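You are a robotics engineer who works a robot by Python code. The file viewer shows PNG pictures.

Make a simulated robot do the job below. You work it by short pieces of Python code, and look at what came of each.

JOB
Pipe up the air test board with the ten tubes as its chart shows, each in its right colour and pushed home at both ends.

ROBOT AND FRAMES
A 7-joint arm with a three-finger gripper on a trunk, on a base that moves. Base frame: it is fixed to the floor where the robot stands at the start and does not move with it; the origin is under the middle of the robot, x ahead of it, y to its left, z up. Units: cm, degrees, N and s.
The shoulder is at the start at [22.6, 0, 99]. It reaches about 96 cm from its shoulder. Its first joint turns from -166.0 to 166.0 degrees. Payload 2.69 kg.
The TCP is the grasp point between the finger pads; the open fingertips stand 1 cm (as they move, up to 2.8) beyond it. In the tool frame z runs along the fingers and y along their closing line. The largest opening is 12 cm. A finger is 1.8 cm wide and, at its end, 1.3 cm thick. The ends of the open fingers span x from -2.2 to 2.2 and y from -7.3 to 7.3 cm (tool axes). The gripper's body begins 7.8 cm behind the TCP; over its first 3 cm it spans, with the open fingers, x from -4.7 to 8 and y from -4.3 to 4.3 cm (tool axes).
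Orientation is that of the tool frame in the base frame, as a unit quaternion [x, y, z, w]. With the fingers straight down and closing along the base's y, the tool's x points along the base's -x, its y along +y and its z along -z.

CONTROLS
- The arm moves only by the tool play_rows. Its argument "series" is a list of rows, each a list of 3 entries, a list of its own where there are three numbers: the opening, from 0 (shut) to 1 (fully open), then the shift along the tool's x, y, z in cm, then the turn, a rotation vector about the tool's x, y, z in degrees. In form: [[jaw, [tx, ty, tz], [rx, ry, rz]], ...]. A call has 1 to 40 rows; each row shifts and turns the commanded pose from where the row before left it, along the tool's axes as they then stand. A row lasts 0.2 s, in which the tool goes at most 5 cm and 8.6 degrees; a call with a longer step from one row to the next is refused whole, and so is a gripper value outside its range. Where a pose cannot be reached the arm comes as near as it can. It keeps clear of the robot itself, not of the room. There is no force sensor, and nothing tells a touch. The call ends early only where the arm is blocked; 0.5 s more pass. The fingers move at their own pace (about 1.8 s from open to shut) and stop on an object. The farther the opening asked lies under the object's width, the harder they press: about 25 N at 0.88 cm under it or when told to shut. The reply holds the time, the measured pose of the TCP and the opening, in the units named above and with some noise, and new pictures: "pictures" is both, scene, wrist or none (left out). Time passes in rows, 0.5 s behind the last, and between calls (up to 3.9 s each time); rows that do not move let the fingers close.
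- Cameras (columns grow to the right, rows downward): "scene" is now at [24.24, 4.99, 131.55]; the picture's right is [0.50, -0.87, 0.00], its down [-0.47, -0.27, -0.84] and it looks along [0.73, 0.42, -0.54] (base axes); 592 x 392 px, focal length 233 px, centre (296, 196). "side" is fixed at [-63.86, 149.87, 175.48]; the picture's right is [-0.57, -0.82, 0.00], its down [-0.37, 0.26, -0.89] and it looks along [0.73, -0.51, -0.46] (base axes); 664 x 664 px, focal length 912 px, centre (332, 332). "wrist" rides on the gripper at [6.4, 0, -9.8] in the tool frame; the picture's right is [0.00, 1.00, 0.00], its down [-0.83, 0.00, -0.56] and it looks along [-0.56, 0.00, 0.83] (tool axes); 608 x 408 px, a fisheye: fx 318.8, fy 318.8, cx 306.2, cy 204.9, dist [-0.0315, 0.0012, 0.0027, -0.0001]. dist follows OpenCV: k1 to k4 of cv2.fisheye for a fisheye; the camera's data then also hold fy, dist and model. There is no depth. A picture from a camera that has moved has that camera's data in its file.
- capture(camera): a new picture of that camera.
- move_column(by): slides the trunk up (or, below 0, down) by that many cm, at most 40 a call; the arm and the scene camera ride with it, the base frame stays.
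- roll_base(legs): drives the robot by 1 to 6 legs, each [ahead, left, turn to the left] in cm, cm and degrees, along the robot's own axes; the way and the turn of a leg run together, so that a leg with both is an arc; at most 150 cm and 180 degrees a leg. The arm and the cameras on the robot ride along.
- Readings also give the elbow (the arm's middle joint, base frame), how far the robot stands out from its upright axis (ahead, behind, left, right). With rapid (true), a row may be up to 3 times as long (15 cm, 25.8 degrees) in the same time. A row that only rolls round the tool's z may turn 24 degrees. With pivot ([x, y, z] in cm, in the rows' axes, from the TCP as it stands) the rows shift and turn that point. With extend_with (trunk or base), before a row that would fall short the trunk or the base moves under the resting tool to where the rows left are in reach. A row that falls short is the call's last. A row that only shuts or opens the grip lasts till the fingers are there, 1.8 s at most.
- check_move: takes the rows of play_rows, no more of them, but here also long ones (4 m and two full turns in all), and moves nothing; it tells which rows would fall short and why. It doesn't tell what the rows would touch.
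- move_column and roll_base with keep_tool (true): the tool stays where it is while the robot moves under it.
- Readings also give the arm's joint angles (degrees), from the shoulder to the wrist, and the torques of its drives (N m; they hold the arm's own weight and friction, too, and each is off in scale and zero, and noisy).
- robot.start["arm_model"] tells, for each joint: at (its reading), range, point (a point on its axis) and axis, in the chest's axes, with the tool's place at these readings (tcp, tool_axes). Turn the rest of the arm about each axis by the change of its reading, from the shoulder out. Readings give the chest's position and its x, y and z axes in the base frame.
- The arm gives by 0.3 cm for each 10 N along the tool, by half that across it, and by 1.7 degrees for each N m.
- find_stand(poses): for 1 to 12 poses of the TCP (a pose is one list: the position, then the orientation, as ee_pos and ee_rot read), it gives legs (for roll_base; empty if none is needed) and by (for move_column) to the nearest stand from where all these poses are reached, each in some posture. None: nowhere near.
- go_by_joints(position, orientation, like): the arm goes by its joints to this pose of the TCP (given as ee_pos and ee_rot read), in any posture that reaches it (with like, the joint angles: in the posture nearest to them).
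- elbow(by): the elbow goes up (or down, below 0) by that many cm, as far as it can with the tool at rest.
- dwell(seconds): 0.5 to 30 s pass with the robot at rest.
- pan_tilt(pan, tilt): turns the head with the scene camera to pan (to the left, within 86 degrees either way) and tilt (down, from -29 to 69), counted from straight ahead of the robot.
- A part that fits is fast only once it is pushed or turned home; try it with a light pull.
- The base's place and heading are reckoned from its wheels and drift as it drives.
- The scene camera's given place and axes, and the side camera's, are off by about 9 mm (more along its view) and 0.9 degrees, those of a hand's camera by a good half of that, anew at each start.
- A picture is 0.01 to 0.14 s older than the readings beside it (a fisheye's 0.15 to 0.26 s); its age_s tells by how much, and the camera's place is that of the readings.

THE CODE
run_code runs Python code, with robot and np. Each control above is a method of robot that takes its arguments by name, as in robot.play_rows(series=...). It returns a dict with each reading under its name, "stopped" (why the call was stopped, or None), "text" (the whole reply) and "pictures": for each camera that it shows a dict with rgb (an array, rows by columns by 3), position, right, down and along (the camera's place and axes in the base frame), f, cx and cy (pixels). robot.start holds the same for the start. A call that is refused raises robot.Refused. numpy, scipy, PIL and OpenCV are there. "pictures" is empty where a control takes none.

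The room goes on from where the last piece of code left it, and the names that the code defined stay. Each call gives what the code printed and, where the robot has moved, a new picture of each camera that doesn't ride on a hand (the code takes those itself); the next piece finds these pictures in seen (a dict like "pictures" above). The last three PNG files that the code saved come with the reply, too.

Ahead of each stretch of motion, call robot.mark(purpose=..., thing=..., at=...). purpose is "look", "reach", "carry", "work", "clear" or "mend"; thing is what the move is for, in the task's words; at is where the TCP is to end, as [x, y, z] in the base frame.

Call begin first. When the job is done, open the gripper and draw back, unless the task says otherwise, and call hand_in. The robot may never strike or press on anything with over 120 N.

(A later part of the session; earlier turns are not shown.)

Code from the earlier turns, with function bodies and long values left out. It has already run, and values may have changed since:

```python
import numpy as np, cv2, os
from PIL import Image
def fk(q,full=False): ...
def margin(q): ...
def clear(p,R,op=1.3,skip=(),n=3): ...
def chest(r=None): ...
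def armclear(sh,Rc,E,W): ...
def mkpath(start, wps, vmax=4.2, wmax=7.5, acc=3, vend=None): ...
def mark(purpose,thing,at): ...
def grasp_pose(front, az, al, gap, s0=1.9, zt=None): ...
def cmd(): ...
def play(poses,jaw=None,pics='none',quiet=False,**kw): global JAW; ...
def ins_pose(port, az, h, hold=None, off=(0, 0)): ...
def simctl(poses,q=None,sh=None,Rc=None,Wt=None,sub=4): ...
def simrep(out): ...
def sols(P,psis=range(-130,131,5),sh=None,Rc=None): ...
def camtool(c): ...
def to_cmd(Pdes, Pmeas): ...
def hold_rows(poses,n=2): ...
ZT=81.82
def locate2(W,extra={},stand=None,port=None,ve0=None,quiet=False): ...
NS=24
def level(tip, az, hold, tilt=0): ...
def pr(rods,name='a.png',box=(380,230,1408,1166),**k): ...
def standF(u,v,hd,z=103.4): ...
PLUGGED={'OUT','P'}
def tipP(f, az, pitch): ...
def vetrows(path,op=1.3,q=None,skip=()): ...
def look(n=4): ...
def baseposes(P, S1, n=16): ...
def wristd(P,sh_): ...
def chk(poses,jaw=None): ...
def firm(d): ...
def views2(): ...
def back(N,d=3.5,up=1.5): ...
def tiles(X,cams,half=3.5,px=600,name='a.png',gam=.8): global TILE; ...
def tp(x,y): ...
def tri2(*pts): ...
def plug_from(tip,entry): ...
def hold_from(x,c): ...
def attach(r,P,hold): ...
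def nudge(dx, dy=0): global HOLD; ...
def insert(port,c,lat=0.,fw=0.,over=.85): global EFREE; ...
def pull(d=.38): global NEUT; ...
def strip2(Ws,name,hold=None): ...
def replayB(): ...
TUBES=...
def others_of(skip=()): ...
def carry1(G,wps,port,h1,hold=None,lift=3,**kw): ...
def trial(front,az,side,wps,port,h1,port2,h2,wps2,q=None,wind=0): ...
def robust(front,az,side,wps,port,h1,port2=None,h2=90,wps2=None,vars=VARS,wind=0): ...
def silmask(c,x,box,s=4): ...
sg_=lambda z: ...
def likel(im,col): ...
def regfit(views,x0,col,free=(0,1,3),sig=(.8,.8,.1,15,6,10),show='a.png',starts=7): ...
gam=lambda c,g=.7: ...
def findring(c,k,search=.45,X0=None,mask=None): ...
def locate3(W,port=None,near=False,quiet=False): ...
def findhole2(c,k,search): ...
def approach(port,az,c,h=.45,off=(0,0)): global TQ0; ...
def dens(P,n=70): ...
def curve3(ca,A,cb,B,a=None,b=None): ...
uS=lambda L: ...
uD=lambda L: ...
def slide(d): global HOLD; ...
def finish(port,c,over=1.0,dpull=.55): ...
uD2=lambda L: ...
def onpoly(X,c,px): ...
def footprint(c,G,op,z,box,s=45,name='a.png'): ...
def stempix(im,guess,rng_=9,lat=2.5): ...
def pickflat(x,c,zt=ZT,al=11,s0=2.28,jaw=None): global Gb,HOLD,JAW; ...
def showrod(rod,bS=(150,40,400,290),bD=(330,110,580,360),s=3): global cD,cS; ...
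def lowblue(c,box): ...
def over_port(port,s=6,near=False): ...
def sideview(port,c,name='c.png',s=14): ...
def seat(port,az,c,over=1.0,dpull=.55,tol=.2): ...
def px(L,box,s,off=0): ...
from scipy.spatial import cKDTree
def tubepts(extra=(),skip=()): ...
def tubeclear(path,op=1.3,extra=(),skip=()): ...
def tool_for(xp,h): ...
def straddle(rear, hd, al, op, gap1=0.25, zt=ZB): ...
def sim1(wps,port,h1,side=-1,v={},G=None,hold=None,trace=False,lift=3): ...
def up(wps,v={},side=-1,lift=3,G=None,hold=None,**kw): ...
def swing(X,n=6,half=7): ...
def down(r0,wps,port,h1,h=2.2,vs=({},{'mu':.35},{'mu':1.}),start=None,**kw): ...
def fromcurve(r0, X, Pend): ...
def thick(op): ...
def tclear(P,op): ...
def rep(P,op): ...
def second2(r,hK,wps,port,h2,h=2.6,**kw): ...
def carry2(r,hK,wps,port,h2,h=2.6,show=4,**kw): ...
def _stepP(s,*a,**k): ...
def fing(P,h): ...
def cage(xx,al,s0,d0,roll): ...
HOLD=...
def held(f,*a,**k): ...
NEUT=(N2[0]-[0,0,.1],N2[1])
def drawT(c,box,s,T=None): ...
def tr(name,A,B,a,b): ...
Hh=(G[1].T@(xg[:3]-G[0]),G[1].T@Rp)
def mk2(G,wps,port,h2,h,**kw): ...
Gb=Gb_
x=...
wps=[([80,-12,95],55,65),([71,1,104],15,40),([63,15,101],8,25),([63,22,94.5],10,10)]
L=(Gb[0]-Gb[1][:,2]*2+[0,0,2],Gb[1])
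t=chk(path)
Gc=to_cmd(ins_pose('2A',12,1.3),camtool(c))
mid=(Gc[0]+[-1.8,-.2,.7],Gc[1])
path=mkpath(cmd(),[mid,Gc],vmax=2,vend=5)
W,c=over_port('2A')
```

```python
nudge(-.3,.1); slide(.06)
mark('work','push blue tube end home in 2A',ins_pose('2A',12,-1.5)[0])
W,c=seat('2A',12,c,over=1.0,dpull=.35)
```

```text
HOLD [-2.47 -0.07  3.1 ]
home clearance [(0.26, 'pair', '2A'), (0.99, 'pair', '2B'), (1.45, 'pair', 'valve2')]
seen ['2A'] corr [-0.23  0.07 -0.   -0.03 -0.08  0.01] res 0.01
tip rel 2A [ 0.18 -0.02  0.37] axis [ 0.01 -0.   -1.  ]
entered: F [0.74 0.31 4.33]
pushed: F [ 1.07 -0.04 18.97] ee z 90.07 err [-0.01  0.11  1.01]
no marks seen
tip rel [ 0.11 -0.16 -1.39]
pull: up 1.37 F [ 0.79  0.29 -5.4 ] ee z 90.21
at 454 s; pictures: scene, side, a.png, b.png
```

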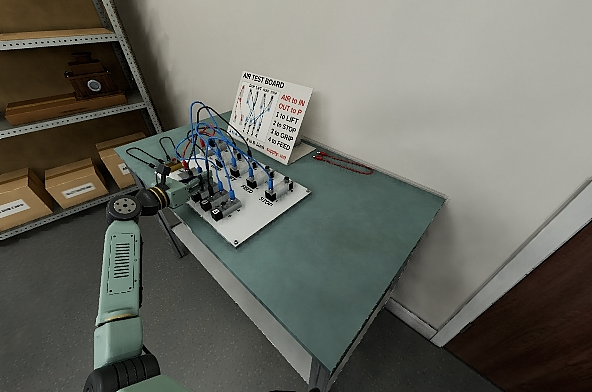

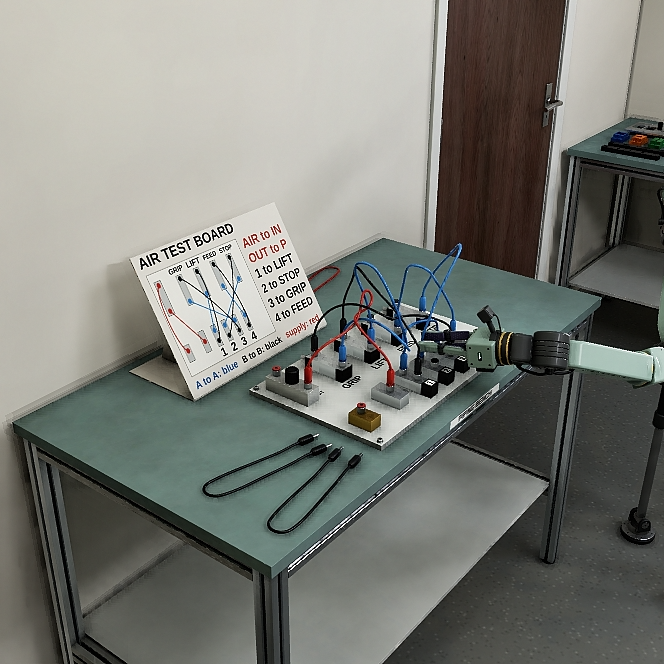

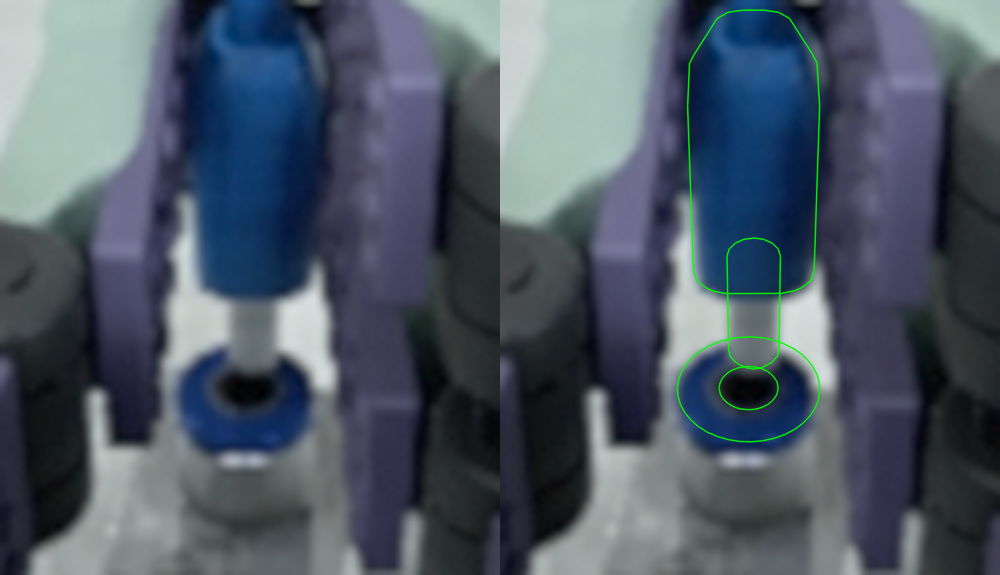

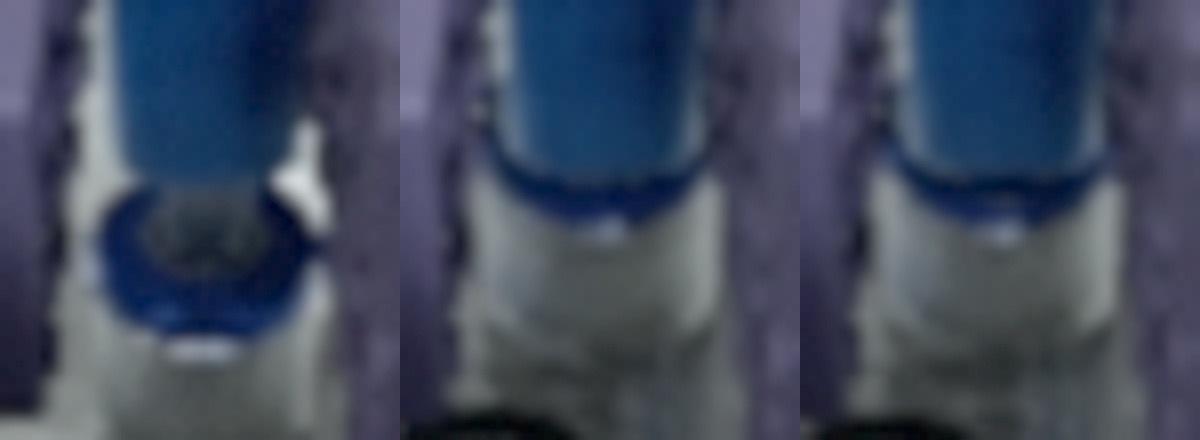

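```python
PLUGGED.add('2A')
```

```text
at 454 s; pictures: none, as the robot has not moved
```

```python
am=robot.start['arm_model']; print(am)
cS,cD=views2(); bS=(170,85,290,225); bD=(340,225,490,385)
Image.fromarray(drawT(cS,bS,8)).save('a.png'); Image.fromarray(drawT(cD,bD,7)).save('b.png')
```

```text
{'at': [-5.86, 117.91, 65.69, 97.11, 57.66, 107.61, 77.5], 'range': [[-164.0, 164.0], [-66.0, 124.0], [-147.0, 147.0], [2.0, 147.0], [-164.0, 164.0], [-115.0, 115.0], [-172.0, 172.0]], 'point': [[10.0, 0.0, 10.0], [10.0, 0.0, 0.0], [19.49, 0.97, 5.05], [41.3, -0.02, 18.13], [41.95, -10.82, 23.42], [36.89, -33.6, 30.84], [36.89, -33.6, 23.84]], 'axis': [[0.0, 0.0, -1.0], [0.1021, -0.9948, 0.0], [0.8791, 0.0902, 0.4681], [0.4664, -0.366, -0.8053], [-0.2067, -0.9303, 0.3031], [0.9762, -0.217, -0.0003], [-0.0004, -0.0005, -1.0]], 'slides': [False, False, False, False, False, False, False], 'tcp': [36.88, -33.61, 7.3], 'tool_axes': [[-1.0, 0.0005, 0.0004], [0.0005, 1.0, -0.0005], [-0.0004, -0.0005, -1.0]]}
at 454 s; pictures: a.png, b.png
```

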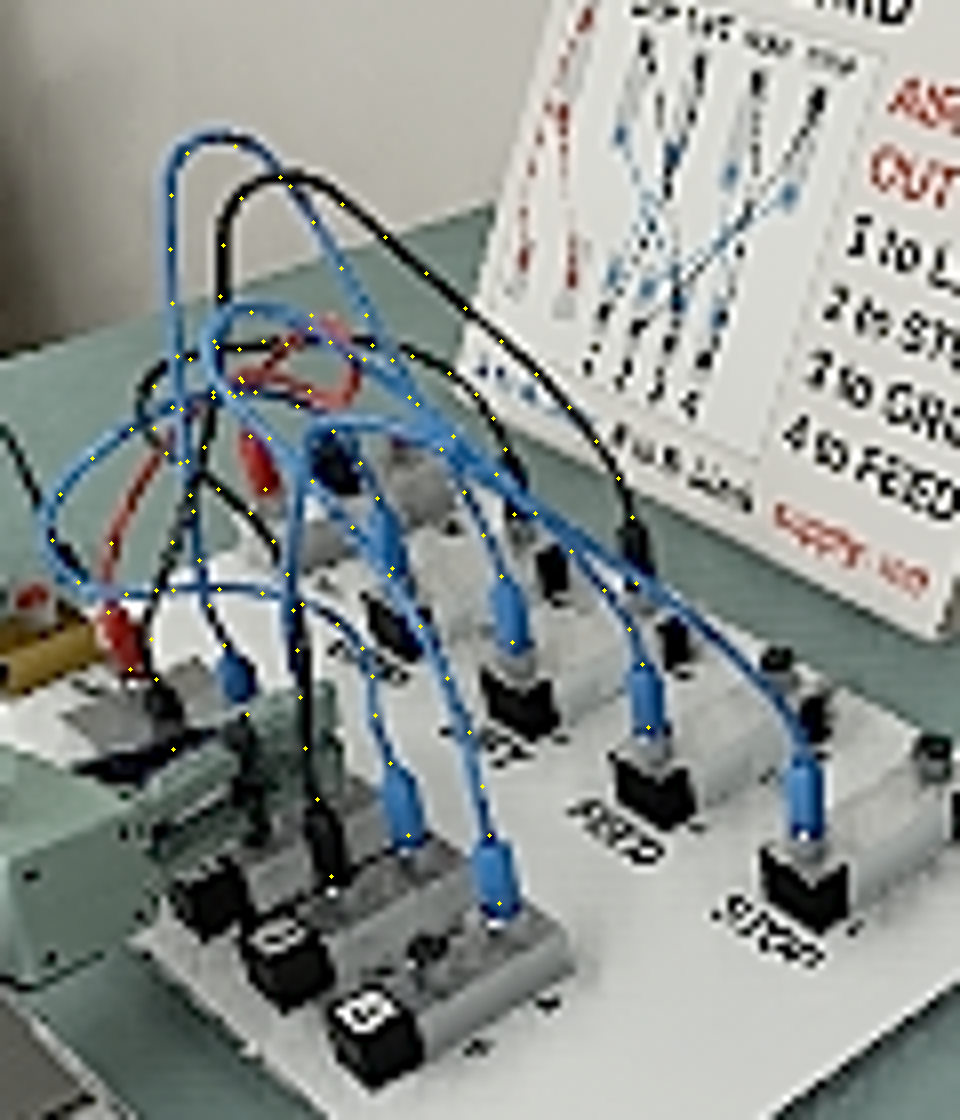

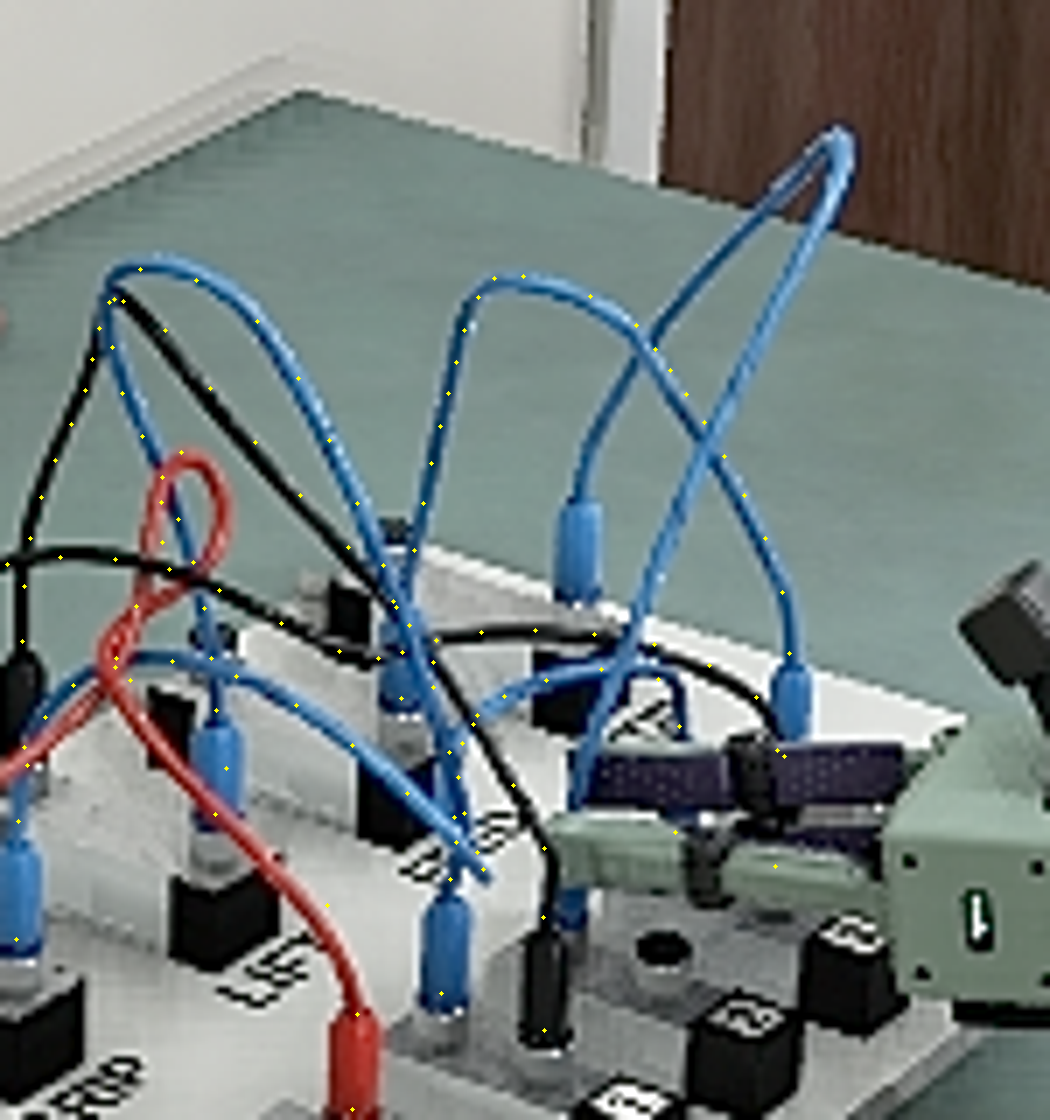

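```python
T2={}
TUBES['SA']=curve3(cS,px([(805,755),(790,700),(740,650),(650,585),(540,515),(450,450),(390,420),(330,420),(300,460),(293,560),(293,660),(298,720)],bS,8),cD,px([(580,500),(590,440),(650,345),(720,260),(790,180),(838,135),(845,165),(800,255),(740,375),(680,510),(625,645),(585,760),(575,810)],bD,7),'SA','2A')
H0=(np.array([-2.4,-.07,3.05]),Hh[1]); HOLD2A=HOLD
def rng_(P,sh,Rc):
    o=[(psi) for q,psi,E,Wr in sols(P,range(-180,180,10),sh,Rc) if margin(q)>8 and armclear(sh,Rc,Rc.T@(E-sh),Rc.T@(Wr-sh))[0]>2]
    o=sorted(set(o)); 
    if not o: return '-'
    segs=[];a=o[0]
    for x,y in zip(o,o[1:]+[999]):
        if y-x>10: segs.append('%d..%d'%(a,x)); a=y
    return ','.join(segs)
keys={'K1':grasp_pose([68.6,57.2,82.44],-102,9.5,0,2.35),'K2':grasp_pose([61.4,56.3,82.44],-83,9.5,0,2.35),
'4B/45':ins_pose('4B',45,-1.5,H0),'4B/80':ins_pose('4B',80,-1.5,H0),'FB/88':ins_pose('FB',88,-1.5,H0),'SB/35':ins_pose('SB',35,-1.5,H0),'SB/80':ins_pose('SB',80,-1.5,H0),
'fe(90,-10)':grasp_pose([90,-12,82.44],-110,9.5,0,2.35),'fe(72,-10)':grasp_pose([72,-10,82.44],-120,9.5,0,2.35),'hang':level([56,20,130],80,H0,10),'2B/0':ins_pose('2B',0,-1.5,H0)}
for S in [(26,16,0),(33,12,0),(33,12,20),(40,8,0),(6,16,0),(10,5,20)]:
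    sh,Rc=standF(*S); print(S,{k:'%.0f:'%wristd(P,sh)+rng_(P,sh,Rc) for k,P in keys.items()})
for h in (10,20,30,45,60,75,90): print(h,'4B',clear(*ins_pose('4B',h,-1.5,H0),n=4)[1:],); tubeclear([ins_pose('4B',h,z,H0) for z in(2,2,2,1,0,-1.5)])
```

```text
length 43.3 [[80, 5, 91], [78, 5, 97], [74, 7, 101], [71, 9, 106], [68, 13, 106], [68, 17, 101], [69, 20, 96], [69, 23, 91]]
(26, 16, 0) {'K1': '65:-90..-50,50..100', 'K2': '59:-90..-60,60..100', '4B/45': '33:-180..-60', '4B/80': '48:-140..-50', 'FB/88': '67:-130..-50', 'SB/35': '48:-120..-50,50..50', 'SB/80': '68:-140..-50', 'fe(90,-10)': '70:-120..-40,40..130', 'fe(72,-10)': '54:-90..-60,60..110', 'hang': '51:-180..-100', '2B/0': '18:-'}
(33, 12, 0) {'K1': '64:-90..-50,50..100', 'K2': '58:-90..-60,60..100', '4B/45': '26:-', '4B/80': '40:-130..-50', 'FB/88': '59:-110..-40', 'SB/35': '41:-120..-60', 'SB/80': '60:-120..-40', 'fe(90,-10)': '62:-100..-60,60..110', 'fe(72,-10)': '46:-90..-70,70..100', 'hang': '46:-180..-100,170..170', '2B/0': '16:-'}
(33, 12, 20) {'K1': '64:-90..-50,50..100', 'K2': '58:-90..-60,60..100', '4B/45': '26:-', '4B/80': '40:-130..-50', 'FB/88': '59:-110..-40', 'SB/35': '41:-120..-60', 'SB/80': '60:-120..-40', 'fe(90,-10)': '62:-100..-60,60..110', 'fe(72,-10)': '46:-90..-70,70..100', 'hang': '46:-180..-100,170..170', '2B/0': '16:-'}
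(40, 8, 0) {'K1': '64:-90..-50,50..100', 'K2': '59:-90..-60,60..100', '4B/45': '20:-', '4B/80': '33:-130..-60', 'FB/88': '51:-110..-50', 'SB/35': '33:-120..-60', 'SB/80': '52:-110..-50', 'fe(90,-10)': '54:-90..-60,60..110', 'fe(72,-10)': '38:-90..-70,70..100', 'hang': '43:-180..-100,160..170', '2B/0': '18:-'}
(6, 16, 0) {'K1': '80:-', 'K2': '72:-180..-180,-160..-50,50..170', '4B/45': '49:-180..-50,150..170', '4B/80': '64:-170..-40', 'FB/88': '85:-', 'SB/35': '66:-180..-40,40..170', 'SB/80': '85:-', 'fe(90,-10)': '89:-', 'fe(72,-10)': '73:-', 'hang': '63:-160..-100', '2B/0': '36:-170..-60,60..150'}
(10, 5, 20) {'K1': '84:-', 'K2': '77:-', '4B/45': '41:-180..-50,150..170', '4B/80': '56:-150..-40', 'FB/88': '79:-', 'SB/35': '59:-140..-40,40..130', 'SB/80': '78:-', 'fe(90,-10)': '83:-', 'fe(72,-10)': '66:-100..-50,50..110', 'hang': '58:-170..-100', '2B/0': '36:-180..-60,60..170'}
10 4B [(1.37, 'pair', 'valve4'), (2.07, 'pair', '4Aplug'), (2.47, 'pair', '4A')]
  tubes {'R1': (22.7, 2, 'single'), 'GA': (5.4, 5, 'single'), 'GB': (4.2, 3, 'single'), 'LA': (16.9, 3, 'single'), 'LB': (16.3, 2, 'single'), 'FA': (2.8, 5, 'pair'), 'SA': (8.3, 2, 'single')}
20 4B [(1.37, 'pair', 'valve4'), (1.91, 'pair', '4Aplug'), (2.32, 'pair', '4A')]
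  tubes {'R1': (22.8, 2, 'single'), 'GA': (5.6, 5, 'single'), 'GB': (4.2, 4, 'single'), 'LA': (16.9, 4, 'single'), 'LB': (16.3, 2, 'single'), 'FA': (2.6, 5, 'pair'), 'SA': (8.4, 2, 'single')}
30 4B [(1.37, 'pair', 'valve4'), (1.67, 'pair', '4Aplug'), (2.07, 'pair', '4A')]
  tubes {'R1': (23.0, 2, 'single'), 'GA': (5.8, 5, 'single'), 'GB': (4.2, 5, 'single'), 'LA': (17.0, 5, 'single'), 'LB': (16.4, 2, 'single'), 'FA': (2.4, 5, 'pair'), 'SA': (8.6, 2, 'single')}
45 4B [(1.22, 'pair', '4Aplug'), (1.37, 'pair', 'valve4'), (1.6, 'pair', '4A')]
  tubes {'R1': (23.4, 2, 'pair'), 'GA': (6.3, 5, 'single'), 'GB': (4.5, 5, 'single'), 'LA': (17.3, 3, 'single'), 'LB': (16.6, 2, 'single'), 'FA': (1.9, 5, 'pair'), 'SA': (8.9, 2, 'pair')}
60 4B [(0.9, 'pair', '4Aplug'), (1.18, 'pair', '4A'), (1.37, 'pair', 'valve4')]
  tubes {'R1': (23.2, 2, 'pair'), 'GA': (6.4, 5, 'pair'), 'GB': (4.9, 5, 'single'), 'LA': (17.7, 3, 'single'), 'LB': (16.9, 2, 'single'), 'FA': (1.7, 5, 'pair'), 'SA': (8.7, 2, 'pair')}
75 4B [(0.82, 'pair', '4Aplug'), (0.9, 'pair', '4A'), (1.37, 'pair', 'valve4')]
  tubes {'R1': (22.8, 2, 'pair'), 'GA': (6.2, 5, 'pair'), 'GB': (5.3, 5, 'single'), 'LA': (18.1, 3, 'pair'), 'LB': (17.3, 2, 'single'), 'FA': (1.7, 4, 'pair'), 'SA': (8.5, 2, 'pair')}
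90 4B [(0.84, 'pair', '4A'), (0.91, 'pair', '4Aplug'), (1.37, 'pair', 'valve4')]
  tubes {'R1': (22.4, 2, 'pair'), 'GA': (5.7, 5, 'pair'), 'GB': (5.3, 5, 'pair'), 'LA': (17.8, 3, 'pair'), 'LB': (17.4, 4, 'pair'), 'FA': (1.6, 5, 'pair'), 'SA': (7.7, 2, 'links')}
at 454 s; pictures: none, as the robot has not moved
```

```python
GK=grasp_pose([68.6,57.2,ZT+.62],-102,9.5,.03,2.35,ZT-.08)
HOLD=H0; Gb=GK
rU,pU=up([([66,55,100],78,70),([60,50,118],78,35),([56,35,126],80,15),([56,10,126],80,15),([62,-10,126],80,15)],G=GK,hold=H0,vmax=3.7,vend=12)
print(np.round(rU.pts()[:NS+1:3]).astype(int).tolist())
opts={'FB':([([85,-20,122],85,15),([90,-15,110],88,10),([89,0,100],88,5)],'FB',88),
'4B80':([([68,-22,122],80,15),([70,-18,110],80,10),([67,-3,97],80,5)],'4B',80),
'4B45':([([68,-22,122],60,15),([68,-18,110],45,10),([65,-3,97],45,5)],'4B',45),
'SB80':([([82,-24,122],80,15),([88,-22,110],80,10),([88,-8,99],80,5)],'SB',80),
'SB35':([([80,-24,122],55,15),([84,-22,110],40,10),([86,-8,99],35,5)],'SB',35)}
res={}
for k,(wps,port,h) in opts.items():
    print(k); res[k],_=down(rU,wps,port,h,vs=({},{'mu':.5}),start=pU[-1],vmax=3.5)
pr(list(res.values()))
```

```text
free plug [[73, 59, 82], [73, 59, 82], [73, 57, 82], [73, 56, 82], [73, 56, 82], [70, 58, 84], [64, 58, 86], [61, 53, 91], [60, 47, 94], [59, 39, 94], [59, 32, 94], [59, 25, 94], [59, 17, 94], [60, 11, 94], [62, 6, 94], [63, 3, 94], [64, 0, 94], [65, -1, 94]]
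  free end front [65.3 -1.9 91.4] az -70 el 88 low 90.2
[[62, -9, 130], [63, -4, 130], [63, -2, 125], [62, 0, 120], [60, 1, 115], [62, 0, 110], [64, -1, 105], [65, -2, 100], [65, -2, 94]]
FB
   {} free end front [93.5  7.7 82.5] az -89 el -0 (2.82, 'links', 'cylF') (-67, 32) apex [91. 32. 84.] leg [93. 18. 82.]
   {'mu': 0.5} free end front [91.9 -4.1 82.5] az -110 el 0 (-0.36, 'single', 'screws') (-83, -32) apex [103.  18.  83.] leg [96.  5. 82.]
4B80
   {} free end front [70.3 -8.6 82.4] az -104 el 0 (4.98, 'cam', 'SAplug') (-120, -25) apex [79. 14. 85.] leg [73.  1. 83.]
   {'mu': 0.5} free end front [ 72.5 -10.4  82.4] az -99 el 0 (4.72, 'cam', 'SAplug') (-103, -50) apex [81. 12. 86.] leg [75. -0. 83.]
4B45
   {} free end front [70.1 -9.6 82.4] az -116 el 0 (4.87, 'cam', 'SAplug') (-94, -24) apex [82. 11. 85.] leg [75. -1. 83.]
   {'mu': 0.5} free end front [ 75.1 -12.5  82.4] az -87 el 0 (5.87, 'cam', 'SAplug') (-105, -19) apex [82. 10. 85.] leg [76. -2. 83.]
SB80
   {} free end front [93.1 -2.8 82.5] az -94 el -0 (-0.32, 'single', 'screws') (-68, 31) apex [93. 21. 84.] leg [94.  7. 82.]
   {'mu': 0.5} free end front [90.6 -9.9 82.5] az -111 el -0 (4.66, 'single', 'screws') (-85, -4) apex [101.  12.  83.] leg [95. -1. 82.]
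SB35
   {} free end front [91.5 -8.  82.5] az -116 el -0 (2.52, 'single', 'screws') (-67, 26) apex [102.  14.  84.] leg [96.  1. 82.]
   {'mu': 0.5} free end front [ 90.9 -14.6  82.5] az -114 el -0 (8.71, 'cam', 'screws') (-73, 1) apex [104.   6.  83.] leg [96. -6. 82.]
at 454 s; pictures: a.png
```

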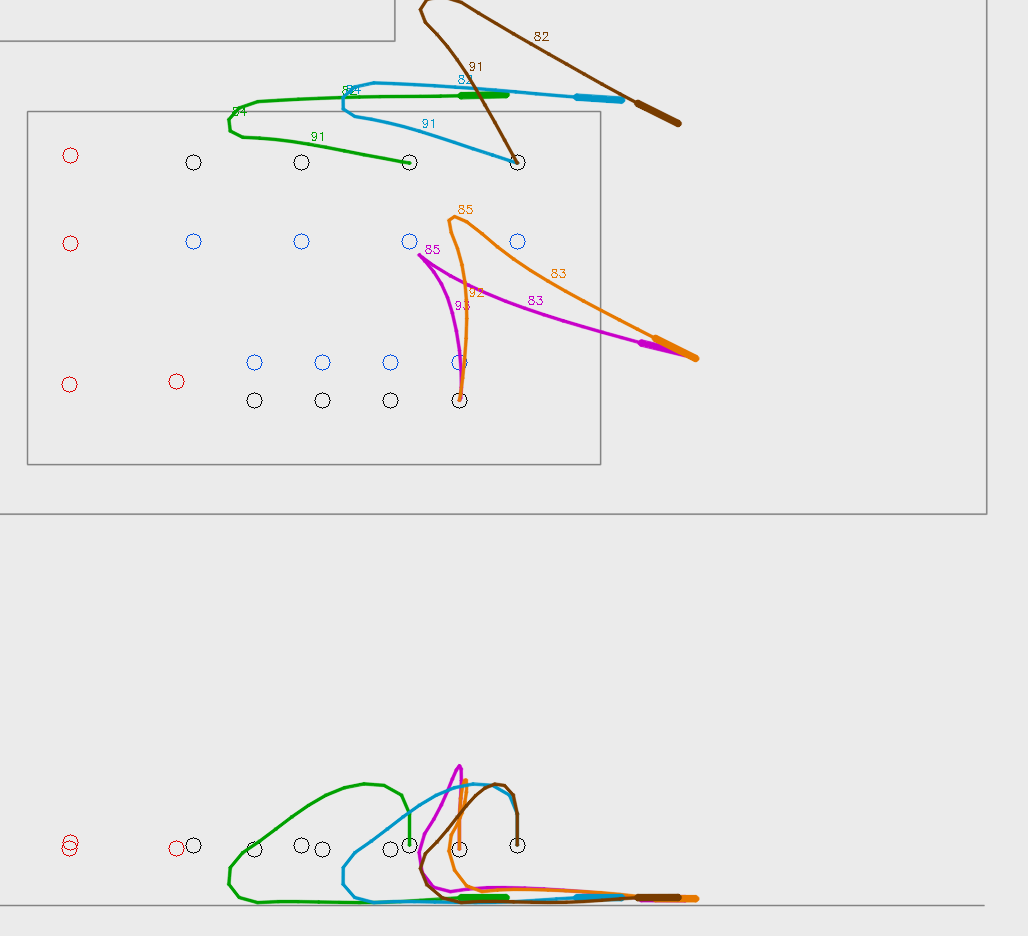

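```python
def simS(path,q,S,op=1.3,step=4,tc=True):
    sh,Rc=standF(*S); o=simctl(path,q,sh,Rc); simrep(o); print('   rows',len(path),'hand',min((clear(*P,op=op)[0],i) for i,P in enumerate(path)),'psi',[round(x[1]) for x in o[::step]],'marg',[round(x[2]) for x in o[::step]])
    if tc: tubeclear(path,op); armtubes(o,sh,Rc)
    return o
def armtubes(o,sh,Rc):
    T=tubepts(); X=np.vstack(list(T.values())); nm=sum([[k]*len(v) for k,v in T.items()],[]); tr=cKDTree(X); best=(99,)
    for i,x in enumerate(o):
        pts=fk(x[0],True)[2]; E=sh+Rc@(pts[3]-pts[1]); Wr=sh+Rc@(pts[5]-pts[1]); d,j=tr.query(np.array([E+(Wr-E)*t for t in np.linspace(0,1,10)])); m=np.argmin(d); best=min(best,(round(d[m]-6,1),i,nm[j[m]]))
    print('   arm-tubes',best)
S=(28,14,15)
N=NEUT
pw=mkpath(N,[back(N,4,.5),tipP([56,21,99],15,25),tipP([52,22,104],25,45)],wmax=7.8); o=vetrows(pw,op=2.3); tubeclear(pw,2.3); qw=o[-1][0]
bp,bb=baseposes(pw[-1],S); print('ride end',bp[-1][0],min(clear(*P,op=2.3)[0] for P in bp)); tubeclear(bp,2.3); print('base centres',np.round(bb[::4]))
preK=(GK[0]-GK[1][:,2]*7,GK[1]); p1=mkpath(bp[-1],[preK,GK],wmax=7.8); o=simS(p1,qw,S); qK=o[-1][0]
pc=mkpath(GK,[(GK[0]+[0,0,3],GK[1])]+[level(t,hh,H0,tl) for t,hh,tl in [([66,55,100],78,70),([60,50,118],78,35),([56,35,126],80,15),([56,10,126],80,15),([62,-10,126],80,15),([68,-22,122],80,15),([70,-18,110],80,10),([67,-3,97],80,5)]]+[ins_pose('4B',80,2.2,H0)],vmax=3.7)
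o=simS(pc,qK,S)
```

```text
end q [-83.  87.  55.  81.  81.  83.  23.] psi 120 min margin 32.3 max step 7 arm (11.6, 'table') err 0.01
  rows 11 hand ((0.24, 'single', '2Aplug'), 0) psi [141, 141, 141, 140, 137, 134, 130, 126, 123, 121, 120]
  tubes {'R1': (12.6, 2, 'single'), 'GA': (4.8, 2, 'pair'), 'GB': (2.3, 2, 'pair'), 'LA': (7.1, 2, 'single'), 'LB': (5.2, 2, 'single'), 'FA': (9.3, 2, 'pair'), 'SA': (4.0, 2, 'pair')}
ride end [ 69.56  62.35 106.25] (15.83, 'pair', 'Pplug')
  tubes {'R1': (14.9, 7, 'pair'), 'GA': (11.9, 6, 'pair'), 'GB': (13.8, 6, 'pair'), 'LA': (14.2, 5, 'pair'), 'LB': (15.1, 4, 'pair'), 'FA': (14.7, 2, 'pair'), 'SA': (17.0, 2, 'pair')}
base centres [[ 24. -58.   0.]
 [ 16. -43.   0.]
 [ 11. -26.   0.]
 [  7.  -9.   0.]
 [  6.   8.   0.]]
  end q [-65.  91.  82.  62.  85. 102. -61.] psi 96 min margin 5.9 max step 8 arm (18.5, 'blk') err 0.02
   rows 18 hand ((-0.05, 'pair', 'table'), 17) psi [119, 110, 102, 97, 96] marg [32, 27, 16, 6, 13]
  tubes {'R1': (13.8, 17, 'box'), 'GA': (21.4, 16, 'panel'), 'GB': (22.5, 16, 'panel'), 'LA': (24.6, 12, 'panel'), 'LB': (25.4, 13, 'panel'), 'FA': (34.3, 11, 'panel'), 'SA': (33.6, 17, 'panel')}
   arm-tubes (np.float64(20.2), 17, 'R1')
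  end q [-162.  124.  -62.  147.   24.  104. -109.] psi -60 min margin 0.1 max step 41 arm (19.1, 'table') err 42.69
   rows 49 hand ((0.83, 'pair', 'table'), 0) psi [96, 94, 86, 78, 69, 37, -63, -66, -66, -64, -61, -60, -60] marg [12, 9, 9, 0, 0, 0, 0, 0, 0, 0, 0, 0, 0]
  tubes {'R1': (14.5, 2, 'pair'), 'GA': (6.6, 48, 'pair'), 'GB': (5.9, 48, 'single'), 'LA': (18.2, 48, 'pair'), 'LB': (17.5, 48, 'single'), 'FA': (1.9, 48, 'pair'), 'SA': (7.0, 45, 'pair')}
   arm-tubes (np.float64(20.7), 0, 'R1')
at 454 s; pictures: none, as the robot has not moved
```

```python
def qsol(P,psi,S,pos6=True):
    sh,Rc=standF(*S); return [q for q,_,_,_ in sols(P,[psi],sh,Rc)]
def seqK1(S,psi,wps,hang=None):
    for q0 in qsol(preK,psi,S):
        print('start',np.round(q0)); o=simS(mkpath(preK,[GK]),q0,S,tc=False); qK=o[-1][0]
        pc=mkpath(GK,[(GK[0]+[0,0,3],GK[1])]+[level(t,hh,H0,tl) for t,hh,tl in wps]+[ins_pose('4B',80,2.2,H0)],vmax=3.7)
        o=simS(pc,qK,S); print([np.round(x[0]).astype(int).tolist() for x in o[::8]])
    return o
wK=[([66,55,100],78,70),([60,50,118],78,35),([56,35,126],80,15),([56,10,126],80,15),([62,-10,126],80,15),([68,-22,122],80,15),([70,-18,110],80,10),([67,-3,97],80,5)]
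o=seqK1(S,-85,wK)
```

```text
start [ -8. 101. -90.  54. -81. 106.  -1.]
  end q [ -4.  96. -92.  62. -83. 101.   3.] psi -85 min margin 9.1 max step 3 arm (11.8, '1Bplug') err 0.01
   rows 5 hand ((-0.05, 'pair', 'table'), 4) psi [-85, -85] marg [9, 14]
  end q [ 112.   95. -102.  115.   -4.   61. -100.] psi -79 min margin 0.0 max step 35 arm (10.8, 'table') err 7.30
   rows 49 hand ((0.83, 'pair', 'table'), 0) psi [-85, -88, -94, -107, -136, -163, -178, -151, -84, -80, -77, -77, -79] marg [14, 14, 14, 17, 27, 20, 5, 0, 0, 0, 18, 24, 29]
  tubes {'R1': (14.5, 2, 'pair'), 'GA': (6.6, 48, 'pair'), 'GB': (5.9, 48, 'single'), 'LA': (18.2, 48, 'pair'), 'LB': (17.5, 48, 'single'), 'FA': (1.9, 48, 'pair'), 'SA': (7.0, 45, 'pair')}
   arm-tubes (np.float64(5.1), 0, 'FA')
[[-4, 97, -92, 61, -83, 101, 2], [20, 110, -63, 89, -75, 92, 15], [47, 97, -23, 115, -68, 82, 21], [65, 86, -1, 99, -49, 110, 3], [101, 118, -82, 51, 1, 115, -75], [106, 106, -95, 75, 0, 96, -93], [112, 95, -102, 115, -4, 61, -100]]
at 454 s; pictures: none, as the robot has not moved
```

```python
def seqK1(S,psi,wps,h4,G=None,port='4B'):
    G=G or GK; pre=(G[0]-G[1][:,2]*7,G[1])
    for q0 in qsol(pre,psi,S):
        sh,Rc=standF(*S); qK=simctl(mkpath(pre,[G]),q0,sh,Rc)[-1][0]
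        pc=mkpath(G,[(G[0]+[0,0,3],G[1])]+[level(t,hh,H0,tl) for t,hh,tl in wps]+[ins_pose(port,h4,2.2,H0)],vmax=3.7)
        o=simS(pc,qK,S); print([np.round(x[0]).astype(int).tolist() for x in o[::8]])
    return o,pc
for S in [(28,14,15),(24,14,15)]:
  for wK,h4 in [([([66,55,100],75,70),([60,50,117],70,40),([55,35,123],60,20),([55,12,123],40,15),([61,-10,123],25,10),([68,-21,119],25,10),([70,-18,108],35,10),([67,-3,97],55,5)],60),
              ([([66,55,100],75,70),([60,50,117],75,40),([55,35,123],70,15),([55,12,123],55,5),([61,-10,123],40,0),([68,-21,119],40,0),([70,-18,108],50,0),([67,-3,97],60,0)],65)]:
    print(S); o,pc=seqK1(S,-85,wK,h4)
```

```text
(28, 14, 15)
  end q [ 67.  15.  -7. 131. -81. 105. -34.] psi -178 min margin 2.8 max step 6 arm (4.1, 'table') err 0.02
   rows 48 hand ((0.81, 'pair', 'table'), 0) psi [-85, -88, -92, -99, -119, -160, 177, 176, 179, -178, -178, -178] marg [14, 14, 13, 12, 20, 19, 8, 4, 5, 5, 3, 7]
  tubes {'R1': (14.5, 2, 'pair'), 'GA': (7.0, 47, 'pair'), 'GB': (5.4, 47, 'single'), 'LA': (17.8, 47, 'single'), 'LB': (16.9, 47, 'single'), 'FA': (2.1, 47, 'pair'), 'SA': (7.1, 44, 'pair')}
   arm-tubes (np.float64(5.1), 0, 'FA')
[[-4, 97, -92, 61, -83, 101, 3], [19, 111, -65, 88, -75, 93, 19], [53, 104, -23, 123, -75, 87, 41], [78, 86, 2, 124, -69, 107, 30], [84, 77, 0, 92, -90, 110, -11], [76, 45, -2, 108, -78, 112, -28]]
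(28, 14, 15)
  end q [ 64.  17.  -5. 127. -79. 108. -36.] psi -179 min margin 0.9 max step 7 arm (2.8, 'table') err 0.02
   rows 48 hand ((0.82, 'pair', 'table'), 0) psi [-85, -88, -93, -104, -132, -168, 174, 172, 175, 178, 179, -179] marg [14, 14, 13, 15, 23, 18, 16, 9, 5, 2, 2, 5]
  tubes {'R1': (14.5, 2, 'pair'), 'GA': (7.0, 47, 'pair'), 'GB': (5.5, 47, 'single'), 'LA': (17.9, 47, 'single'), 'LB': (17.1, 47, 'single'), 'FA': (2.0, 47, 'pair'), 'SA': (7.1, 44, 'pair')}
   arm-tubes (np.float64(5.1), 0, 'FA')
[[-4, 97, -92, 61, -83, 101, 2], [19, 111, -64, 88, -75, 93, 17], [52, 96, -22, 124, -72, 82, 31], [75, 75, 4, 122, -63, 99, 18], [81, 75, 5, 83, -79, 110, -21], [73, 44, 1, 102, -73, 113, -32]]
(24, 14, 15)
  end q [ 73.  19. -19. 126. -84.  99. -37.] psi -174 min margin 10.0 max step 7 arm (5.3, 'table') err 0.02
   rows 48 hand ((0.81, 'pair', 'table'), 0) psi [-85, -88, -93, -100, -118, -149, -169, -173, -171, -170, -171, -172] marg [13, 13, 13, 13, 21, 22, 14, 12, 12, 13, 10, 13]
  tubes {'R1': (14.5, 2, 'pair'), 'GA': (7.0, 47, 'pair'), 'GB': (5.4, 47, 'single'), 'LA': (17.8, 47, 'single'), 'LB': (16.9, 47, 'single'), 'FA': (2.1, 47, 'pair'), 'SA': (7.1, 44, 'pair')}
   arm-tubes (np.float64(8.1), 0, 'GA')
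[[-7, 97, -92, 51, -84, 102, -6], [18, 111, -66, 82, -76, 93, 13], [54, 103, -27, 119, -75, 84, 35], [81, 85, -6, 122, -72, 101, 25], [86, 78, -8, 89, -88, 103, -14], [80, 47, -12, 104, -79, 105, -32]]
(24, 14, 15)
  end q [ 69.  21. -15. 122. -81. 102. -39.] psi -174 min margin 7.0 max step 7 arm (3.9, 'table') err 0.02
   rows 48 hand ((0.82, 'pair', 'table'), 0) psi [-85, -88, -94, -104, -130, -158, -175, -178, -177, -175, -174, -174] marg [13, 14, 13, 15, 27, 22, 21, 16, 12, 8, 8, 11]
  tubes {'R1': (14.5, 2, 'pair'), 'GA': (7.0, 47, 'pair'), 'GB': (5.5, 47, 'single'), 'LA': (17.9, 47, 'single'), 'LB': (17.1, 47, 'single'), 'FA': (2.0, 47, 'pair'), 'SA': (7.1, 44, 'pair')}
   arm-tubes (np.float64(8.1), 0, 'GA')
[[-7, 97, -92, 51, -84, 102, -6], [18, 111, -66, 81, -75, 93, 11], [53, 96, -26, 120, -73, 80, 25], [77, 75, -4, 120, -65, 94, 12], [83, 76, -3, 79, -77, 103, -25], [76, 46, -8, 97, -73, 107, -37]]
at 454 s; pictures: none, as the robot has not moved
```

```python
def reelbow(q,P,psi,S):
    L=qsol(P,psi,S)
    if not L: print('   no sol at',psi); return q
    q2=min(L,key=lambda x:np.abs(x-q)[:4].sum()+np.abs(x-q)[5]); sh,Rc=standF(*S); z=lambda q:fk(q,True)[2][3][2]
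    print('   elbow by %.0f'%(z(q2)-z(q)),np.round(q),'->',np.round(q2)); return q2
def LV(wps,hold=None): return [level(t,hh,hold or H0,tl) for t,hh,tl in wps]
GK2=grasp_pose([61.4,56.3,ZT+.62],-83,9.5,.03,2.35,ZT-.08)
def fullS(S,psiE=-115):
    q=qsol(GK,-85,S)[0]
    print('K1 up'); p=mkpath(GK,[(GK[0]+[0,0,3],GK[1])]+LV([([66,55,100],75,70),([60,50,117],70,40),([55,35,123],60,20),([55,12,123],40,15),([61,-10,123],25,10),([68,-21,119],25,10)]),vmax=3.7); q=simS(p,q,S,step=6)[-1][0]
    q=reelbow(q,p[-1],psiE,S)
    print('4B'); p=mkpath(p[-1],LV([([70,-18,108],35,10),([67,-3,97],55,5)])+[ins_pose('4B',60,2.2,H0),ins_pose('4B',60,-1.5,H0)]); q=simS(p,q,S)[-1][0]; N=p[-1]
    print('fe'); G=grasp_pose([71,-9.5,ZT+.62],-105,9.5,.03,2.35); p=mkpath(N,[back(N),tipP([66,-2,95],68,40),(G[0]-G[1][:,2]*7,G[1]),G],wmax=7.8); q=simS(p,q,S)[-1][0]
    print('FB'); p=mkpath(G,[(G[0]+[0,0,3],G[1])]+LV([([76,-12,96],80,55),([86,-6,103],88,15),([88,8,97],88,3)])+[ins_pose('FB',88,2,H0),ins_pose('FB',88,-1.5,H0)]); q=simS(p,q,S)[-1][0]; N=p[-1]
    print('to K2'); p=mkpath(N,[back(N),tipP([85,2,102],85,20),tipP([72,0,114],75,40),tipP([60,20,114],75,60),tipP([60,48,102],90,85),(GK2[0]-GK2[1][:,2]*7,GK2[1]),GK2],wmax=7.8); q=simS(p,q,S,step=6)[-1][0]
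    print('K2 up'); p=mkpath(GK2,[(GK2[0]+[0,0,3],GK2[1])]+LV([([61,55,100],88,70),([58,50,117],75,40),([55,35,123],60,20),([55,12,123],40,15),([62,-10,123],25,10),([78,-24,119],20,10)]),vmax=3.7); q=simS(p,q,S,step=6)[-1][0]
    q=reelbow(q,p[-1],psiE,S)
    print('SB'); p=mkpath(p[-1],LV([([84,-22,108],25,10),([86,-8,99],32,5)])+[ins_pose('SB',35,2.2,H0),ins_pose('SB',35,-1.5,H0)]); q=simS(p,q,S)[-1][0]; N=p[-1]
    print('fe'); G=grasp_pose([91,-12,ZT+.62],-112,9.5,.03,2.35); p=mkpath(N,[back(N),tipP([86,-4,96],50,40),(G[0]-G[1][:,2]*7,G[1]),G],wmax=7.8); q=simS(p,q,S)[-1][0]
    return q,G
q,G=fullS((26,12,10))
```

```text
K1 up
  end q [ 79.  75.  -5.  91. -91. 105. -14.] psi -174 min margin 8.1 max step 7 arm (13.1, 'Pplug') err 0.02
   rows 35 hand ((0.78, 'pair', 'table'), 0) psi [-85, -90, -98, -132, -175, -177] marg [13, 15, 11, 21, 12, 8]
  tubes {'R1': (14.5, 2, 'pair'), 'GA': (20.4, 4, 'panel'), 'GB': (20.6, 4, 'panel'), 'LA': (19.8, 6, 'panel'), 'LB': (21.4, 5, 'panel'), 'FA': (22.8, 19, 'pair'), 'SA': (21.1, 23, 'pair')}
   arm-tubes (np.float64(7.5), 0, 'GA')
   elbow by 11 [ 79.  75.  -5.  91. -91. 105. -14.] -> [115.  96. -52.  91. -46.  66. -29.]
4B
  end q [121.  51. -89. 129. -61.  58. -54.] psi -126 min margin 16.3 max step 5 arm (6.4, 'table') err 0.02
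   rows 15 hand ((0.19, 'pair', '4B'), 14) psi [-115, -118, -122, -125] marg [29, 43, 31, 16]
  tubes {'R1': (23.3, 12, 'pair'), 'GA': (6.4, 14, 'pair'), 'GB': (4.9, 13, 'single'), 'LA': (17.7, 12, 'single'), 'LB': (16.9, 12, 'single'), 'FA': (1.7, 14, 'pair'), 'SA': (6.3, 10, 'pair')}
   arm-tubes (np.float64(21.9), 14, 'FA')
fe
  end q [ 80. 105. -94. 105. -82.  89. -41.] psi -75 min margin 14.1 max step 8 arm (6.9, 'table') err 0.02
   rows 18 hand ((0.03, 'pair', 'table'), 17) psi [-126, -116, -100, -82, -75] marg [18, 30, 29, 17, 18]
  tubes {'R1': (26.5, 14, 'cam'), 'GA': (12.2, 2, 'single'), 'GB': (10.7, 2, 'single'), 'LA': (23.2, 15, 'cam'), 'LB': (22.4, 2, 'single'), 'FA': (6.7, 2, 'pair'), 'SA': (2.3, 14, 'cam')}
   arm-tubes (np.float64(6.0), 17, 'SA')
FB
  end q [  60.   91. -107.   62.    3.   75. -103.] psi -75 min margin 0.4 max step 45 arm (7.6, 'table') err 0.73
   rows 22 hand ((0.19, 'pair', 'FB'), 21) psi [-75, -85, -100, -66, -73, -75] marg [18, 19, 13, 0, 24, 33]
  tubes {'R1': (17.4, 18, 'single'), 'GA': (15.1, 19, 'single'), 'GB': (17.2, 19, 'single'), 'LA': (10.5, 20, 'single'), 'LB': (8.9, 21, 'pair'), 'FA': (5.0, 20, 'single'), 'SA': (2.4, 20, 'box')}
   arm-tubes (np.float64(6.3), 0, 'SA')
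to K2
  end q [ -11.  107. -106.   74.  -70.   90.   -7.] psi -67 min margin 0.0 max step 11 arm (7.8, 'table') err 0.02
   rows 32 hand ((-0.05, 'pair', 'table'), 31) psi [-75, -66, -74, -75, -68, -67] marg [33, 13, 0, 0, 1, 16]
  tubes {'R1': (14.2, 22, 'pair'), 'GA': (11.4, 22, 'pair'), 'GB': (12.6, 21, 'pair'), 'LA': (11.9, 20, 'pair'), 'LB': (13.8, 20, 'pair'), 'FA': (7.4, 2, 'single'), 'SA': (4.2, 2, 'links')}
   arm-tubes (np.float64(9.2), 31, 'FA')
K2 up
  end q [ 84.  82. -25.  79. -88.  85. -20.] psi -152 min margin 0.1 max step 7 arm (17.9, 'Pplug') err 0.02
   rows 37 hand ((0.78, 'pair', 'table'), 0) psi [-67, -70, -80, -116, -157, -158, -152] marg [16, 3, 1, 20, 24, 23, 30]
  tubes {'R1': (19.8, 2, 'links'), 'GA': (21.2, 3, 'panel'), 'GB': (22.1, 4, 'panel'), 'LA': (22.0, 7, 'panel'), 'LB': (23.7, 5, 'panel'), 'FA': (22.7, 19, 'pair'), 'SA': (21.1, 22, 'pair')}
   arm-tubes (np.float64(9.4), 0, 'FA')
   elbow by 8 [ 84.  82. -25.  79. -88.  85. -20.] -> [102.  97. -54.  79. -57.  63. -27.]
SB
  end q [ 95.  64. -86. 111. -83.  25. -30.] psi -114 min margin 27.3 max step 6 arm (4.0, 'table') err 0.02
   rows 15 hand ((0.19, 'pair', 'SB'), 14) psi [-115, -116, -114, -112] marg [27, 38, 45, 35]
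  tubes {'R1': (25.4, 12, 'single'), 'GA': (15.7, 13, 'box'), 'GB': (17.3, 12, 'box'), 'LA': (18.8, 13, 'single'), 'LB': (17.6, 13, 'single'), 'FA': (10.2, 12, 'box'), 'SA': (0.9, 12, 'links')}
   arm-tubes (np.float64(12.1), 12, 'SA')
fe
  end q [  44.   99. -102.   40.  -84.   93.  -64.] psi -76 min margin 15.5 max step 9 arm (4.3, 'table') err 0.02
   rows 19 hand ((0.03, 'pair', 'table'), 18) psi [-114, -110, -98, -85, -76] marg [35, 46, 29, 19, 19]
  tubes {'R1': (28.2, 2, 'single'), 'GA': (18.7, 2, 'box'), 'GB': (19.5, 2, 'box'), 'LA': (21.9, 2, 'single'), 'LB': (21.8, 2, 'single'), 'FA': (12.3, 2, 'single'), 'SA': (3.5, 2, 'single')}
   arm-tubes (np.float64(7.7), 15, 'SA')
at 454 s; pictures: none, as the robot has not moved
```

```python
S=(26,12,-5)
def trav(wps):
    pw=mkpath(N,[back(N,4,.5)]+[tipP(*w) for w in wps],wmax=7.8); o=simctl(pw); 
    bp,bb=baseposes(pw[-1],S); P=bp[-1]; z=P[1][:,2]
    print(wps[-1],'rows',len(pw),'psi',[round(x[1]) for x in o[::4]],round(o[-1][1]),'marg %.0f step %.0f'%(min(x[2] for x in o),max(x[3] for x in o)),'q',np.round(o[-1][0]),'ride end',np.round(P[0]),'hd %.0f'%np.degrees(np.arctan2(z[1],z[0])))
    return pw,o,bp
for wps in [[([55,22,94],20,5),([40,22,100],60,0),([20,20,108],120,0)],
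            [([55,22,94],20,5),([40,25,112],50,0),([20,20,125],110,0)],
            [([55,22,94],20,5),([40,25,115],30,-10),([25,20,135],70,-20),([15,20,125],130,10)],
            [([55,22,94],20,5),([45,15,110],20,-10),([35,10,125],60,-20),([20,20,115],130,20)],
            [([55,22,94],15,5),([35,22,100],15,0),([15,15,110],30,0),([15,20,115],130,0)]]:
    trav(wps)
```

```text
([20, 20, 108], 120, 0) rows 20 psi [141, 145, 149, 156, 72] 56 marg 0 step 73 q [-114.  123.  100.  125.  163.   77. -116.] ride end [ 61.  63. 108.] hd 69
([20, 20, 125], 110, 0) rows 20 psi [141, 145, 144, 140, 137] 133 marg 3 step 11 q [-99.  76.  41. 116. 161.  82. -40.] ride end [ 61.  63. 125.] hd 59
([15, 20, 125], 130, 10) rows 28 psi [141, 145, 149, 150, 140, 139, 126] 120 marg 0 step 16 q [-97.  90.  47. 103. 164. 100. -49.] ride end [ 58.  67. 126.] hd 79
([20, 20, 115], 130, 20) rows 28 psi [141, 145, 151, 151, 150, 143, 128] 122 marg 0 step 14 q [-92.  83.  50. 109. 164. 109. -54.] ride end [ 62.  63. 116.] hd 79
([15, 20, 115], 130, 0) rows 30 psi [141, 145, 148, 149, 151, 145, 141, 86] 85 marg 0 step 40 q [-114.  102.   79.  117.  164.   88.  -86.] ride end [ 58.  67. 115.] hd 79
at 454 s; pictures: none, as the robot has not moved
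```

```python
shM,RcM=chest(); hM=np.degrees(np.arctan2(RcM[1,0],RcM[0,0])); M=(shM[0],shM[1],hM); print(M)
K=(28,3,hM)
N=NEUT
pw=mkpath(N,[back(N,4,.5),tipP([57,19,97],18,25),tipP([56,13,101],35,50)],wmax=7.8); o=vetrows(pw,op=2.3); tubeclear(pw,2.3); qw=o[-1][0]
bp,bb=baseposes(pw[-1],K); print('ride end',bp[-1][0],min(clear(*P,op=2.3)[0] for P in bp)); tubeclear(bp,2.3); print('base centres',np.round(bb[::8]))
pre2=(GK2[0]-GK2[1][:,2]*7,GK2[1]); p1=mkpath(bp[-1],[pre2,GK2],wmax=7.8); o=simS(p1,qw,K); qK=o[-1][0]
for wps in [[([61,53,98],85,70),([58,46,114],55,40),([52,36,123],35,20)],[([61,53,97],80,65),([58,46,112],45,30),([54,36,123],25,10)],[([61,53,97],70,70),([58,46,112],30,40),([55,34,123],15,20)]]:
    pc=mkpath(GK2,[(GK2[0]+[0,0,3],GK2[1])]+LV(wps),vmax=3.7,vend=12); o=simS(pc,qK,K)
    r,_=up(wps,G=GK2,hold=H0,vmax=3.7,vend=12)
```

```text
(np.float64(39.82567963809562), np.float64(-41.93810265146044), np.float64(46.46908313624128))
  end q [-88.  86.  58. 107.  90.  82.  -6.] psi 114 min margin 33.0 max step 11 arm (11.7, 'table') err 0.01
  rows 11 hand ((0.3, 'single', '2Aplug'), 0) psi [141, 141, 141, 139, 135, 131, 126, 121, 117, 115, 114]
  tubes {'R1': (13.1, 2, 'single'), 'GA': (5.3, 2, 'pair'), 'GB': (2.6, 2, 'pair'), 'LA': (7.8, 2, 'single'), 'LB': (5.8, 2, 'single'), 'FA': (9.4, 2, 'pair'), 'SA': (4.7, 2, 'pair')}
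ride end [ 42.58  56.72 103.43] (14.2, 'pair', '3Bplug')
  tubes {'R1': (18.3, 6, 'pair'), 'GA': (14.4, 6, 'pair'), 'GB': (14.0, 2, 'pair'), 'LA': (16.2, 4, 'pair'), 'LB': (15.1, 4, 'pair'), 'FA': (12.7, 2, 'pair'), 'SA': (12.2, 2, 'pair')}
base centres [[ 24. -58.   0.]
 [ 18. -36.   0.]
 [ 12. -13.   0.]]
  end q [-39.  91.  82.  49.  86. 101. -61.] psi 97 min margin 7.0 max step 11 arm (19.6, 'table') err 0.02
   rows 15 hand ((-0.05, 'pair', 'table'), 14) psi [113, 102, 97, 96] marg [33, 23, 11, 11]
  tubes {'R1': (19.1, 14, 'box'), 'GA': (21.4, 13, 'panel'), 'GB': (23.8, 12, 'panel'), 'LA': (27.0, 10, 'panel'), 'LB': (27.1, 14, 'panel'), 'FA': (34.7, 8, 'panel'), 'SA': (33.8, 14, 'panel')}
   arm-tubes (np.float64(20.8), 14, 'GA')
  end q [-78. 103.  28. 120.  85.  89. -41.] psi 118 min margin 10.2 max step 8 arm (20.2, 'table') err 0.01
   rows 22 hand ((0.71, 'pair', 'table'), 0) psi [97, 93, 89, 96, 109, 118] marg [13, 11, 12, 13, 18, 21]
  tubes {'R1': (19.6, 3, 'pair'), 'GA': (19.4, 6, 'pair'), 'GB': (20.0, 5, 'panel'), 'LA': (19.2, 7, 'box'), 'LB': (21.1, 7, 'box'), 'FA': (25.6, 9, 'panel'), 'SA': (31.7, 11, 'box')}
   arm-tubes (np.float64(21.0), 0, 'GA')
  free plug [[65, 60, 82], [65, 59, 82], [66, 57, 82], [66, 57, 82], [66, 56, 82], [68, 54, 84], [68, 51, 86], [66, 50, 86], [62, 45, 88], [61, 42, 90], [61, 41, 91]]
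  free end front [60.5 40.1 87.9] az -42 el 88 low 86.7
  end q [-79.  94.  29. 125.  86.  76. -34.] psi 125 min margin 10.5 max step 8 arm (20.2, 'table') err 0.02
   rows 24 hand ((0.69, 'pair', 'table'), 0) psi [97, 93, 90, 96, 111, 122] marg [13, 13, 16, 19, 25, 23]
  tubes {'R1': (19.2, 6, 'pair'), 'GA': (18.1, 6, 'panel'), 'GB': (18.8, 6, 'panel'), 'LA': (18.2, 8, 'box'), 'LB': (19.9, 8, 'box'), 'FA': (24.0, 11, 'box'), 'SA': (30.0, 11, 'box')}
   arm-tubes (np.float64(20.8), 6, 'LA')
  free plug [[65, 60, 82], [65, 59, 82], [66, 58, 82], [67, 57, 82], [68, 54, 83], [69, 54, 83], [68, 54, 83], [69, 50, 86], [67, 49, 86], [64, 47, 89], [63, 41, 90], [62, 40, 91]]
  free end front [62.2 38.7 88.7] az -103 el 89 low 87.4
  end q [-73.  98.  28. 115.  75.  83. -24.] psi 127 min margin 10.2 max step 6 arm (20.2, 'table') err 0.01
   rows 25 hand ((0.69, 'pair', 'table'), 0) psi [97, 94, 94, 102, 115, 123, 127] marg [13, 11, 17, 20, 24, 26, 26]
  tubes {'R1': (18.7, 7, 'pair'), 'GA': (18.1, 9, 'pair'), 'GB': (19.4, 10, 'pair'), 'LA': (19.2, 8, 'box'), 'LB': (20.7, 8, 'box'), 'FA': (24.0, 17, 'pair'), 'SA': (29.1, 22, 'pair')}
   arm-tubes (np.float64(21.0), 0, 'GA')
  free plug [[65, 60, 82], [65, 59, 82], [66, 58, 82], [67, 56, 82], [68, 54, 82], [69, 54, 82], [69, 54, 83], [69, 49, 85], [67, 48, 86], [66, 48, 87], [65, 46, 89], [65, 40, 90], [64, 37, 91]]
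  free end front [64.4 35.3 87.8] az -57 el 88 low 86.6
at 454 s; pictures: none, as the robot has not moved
```

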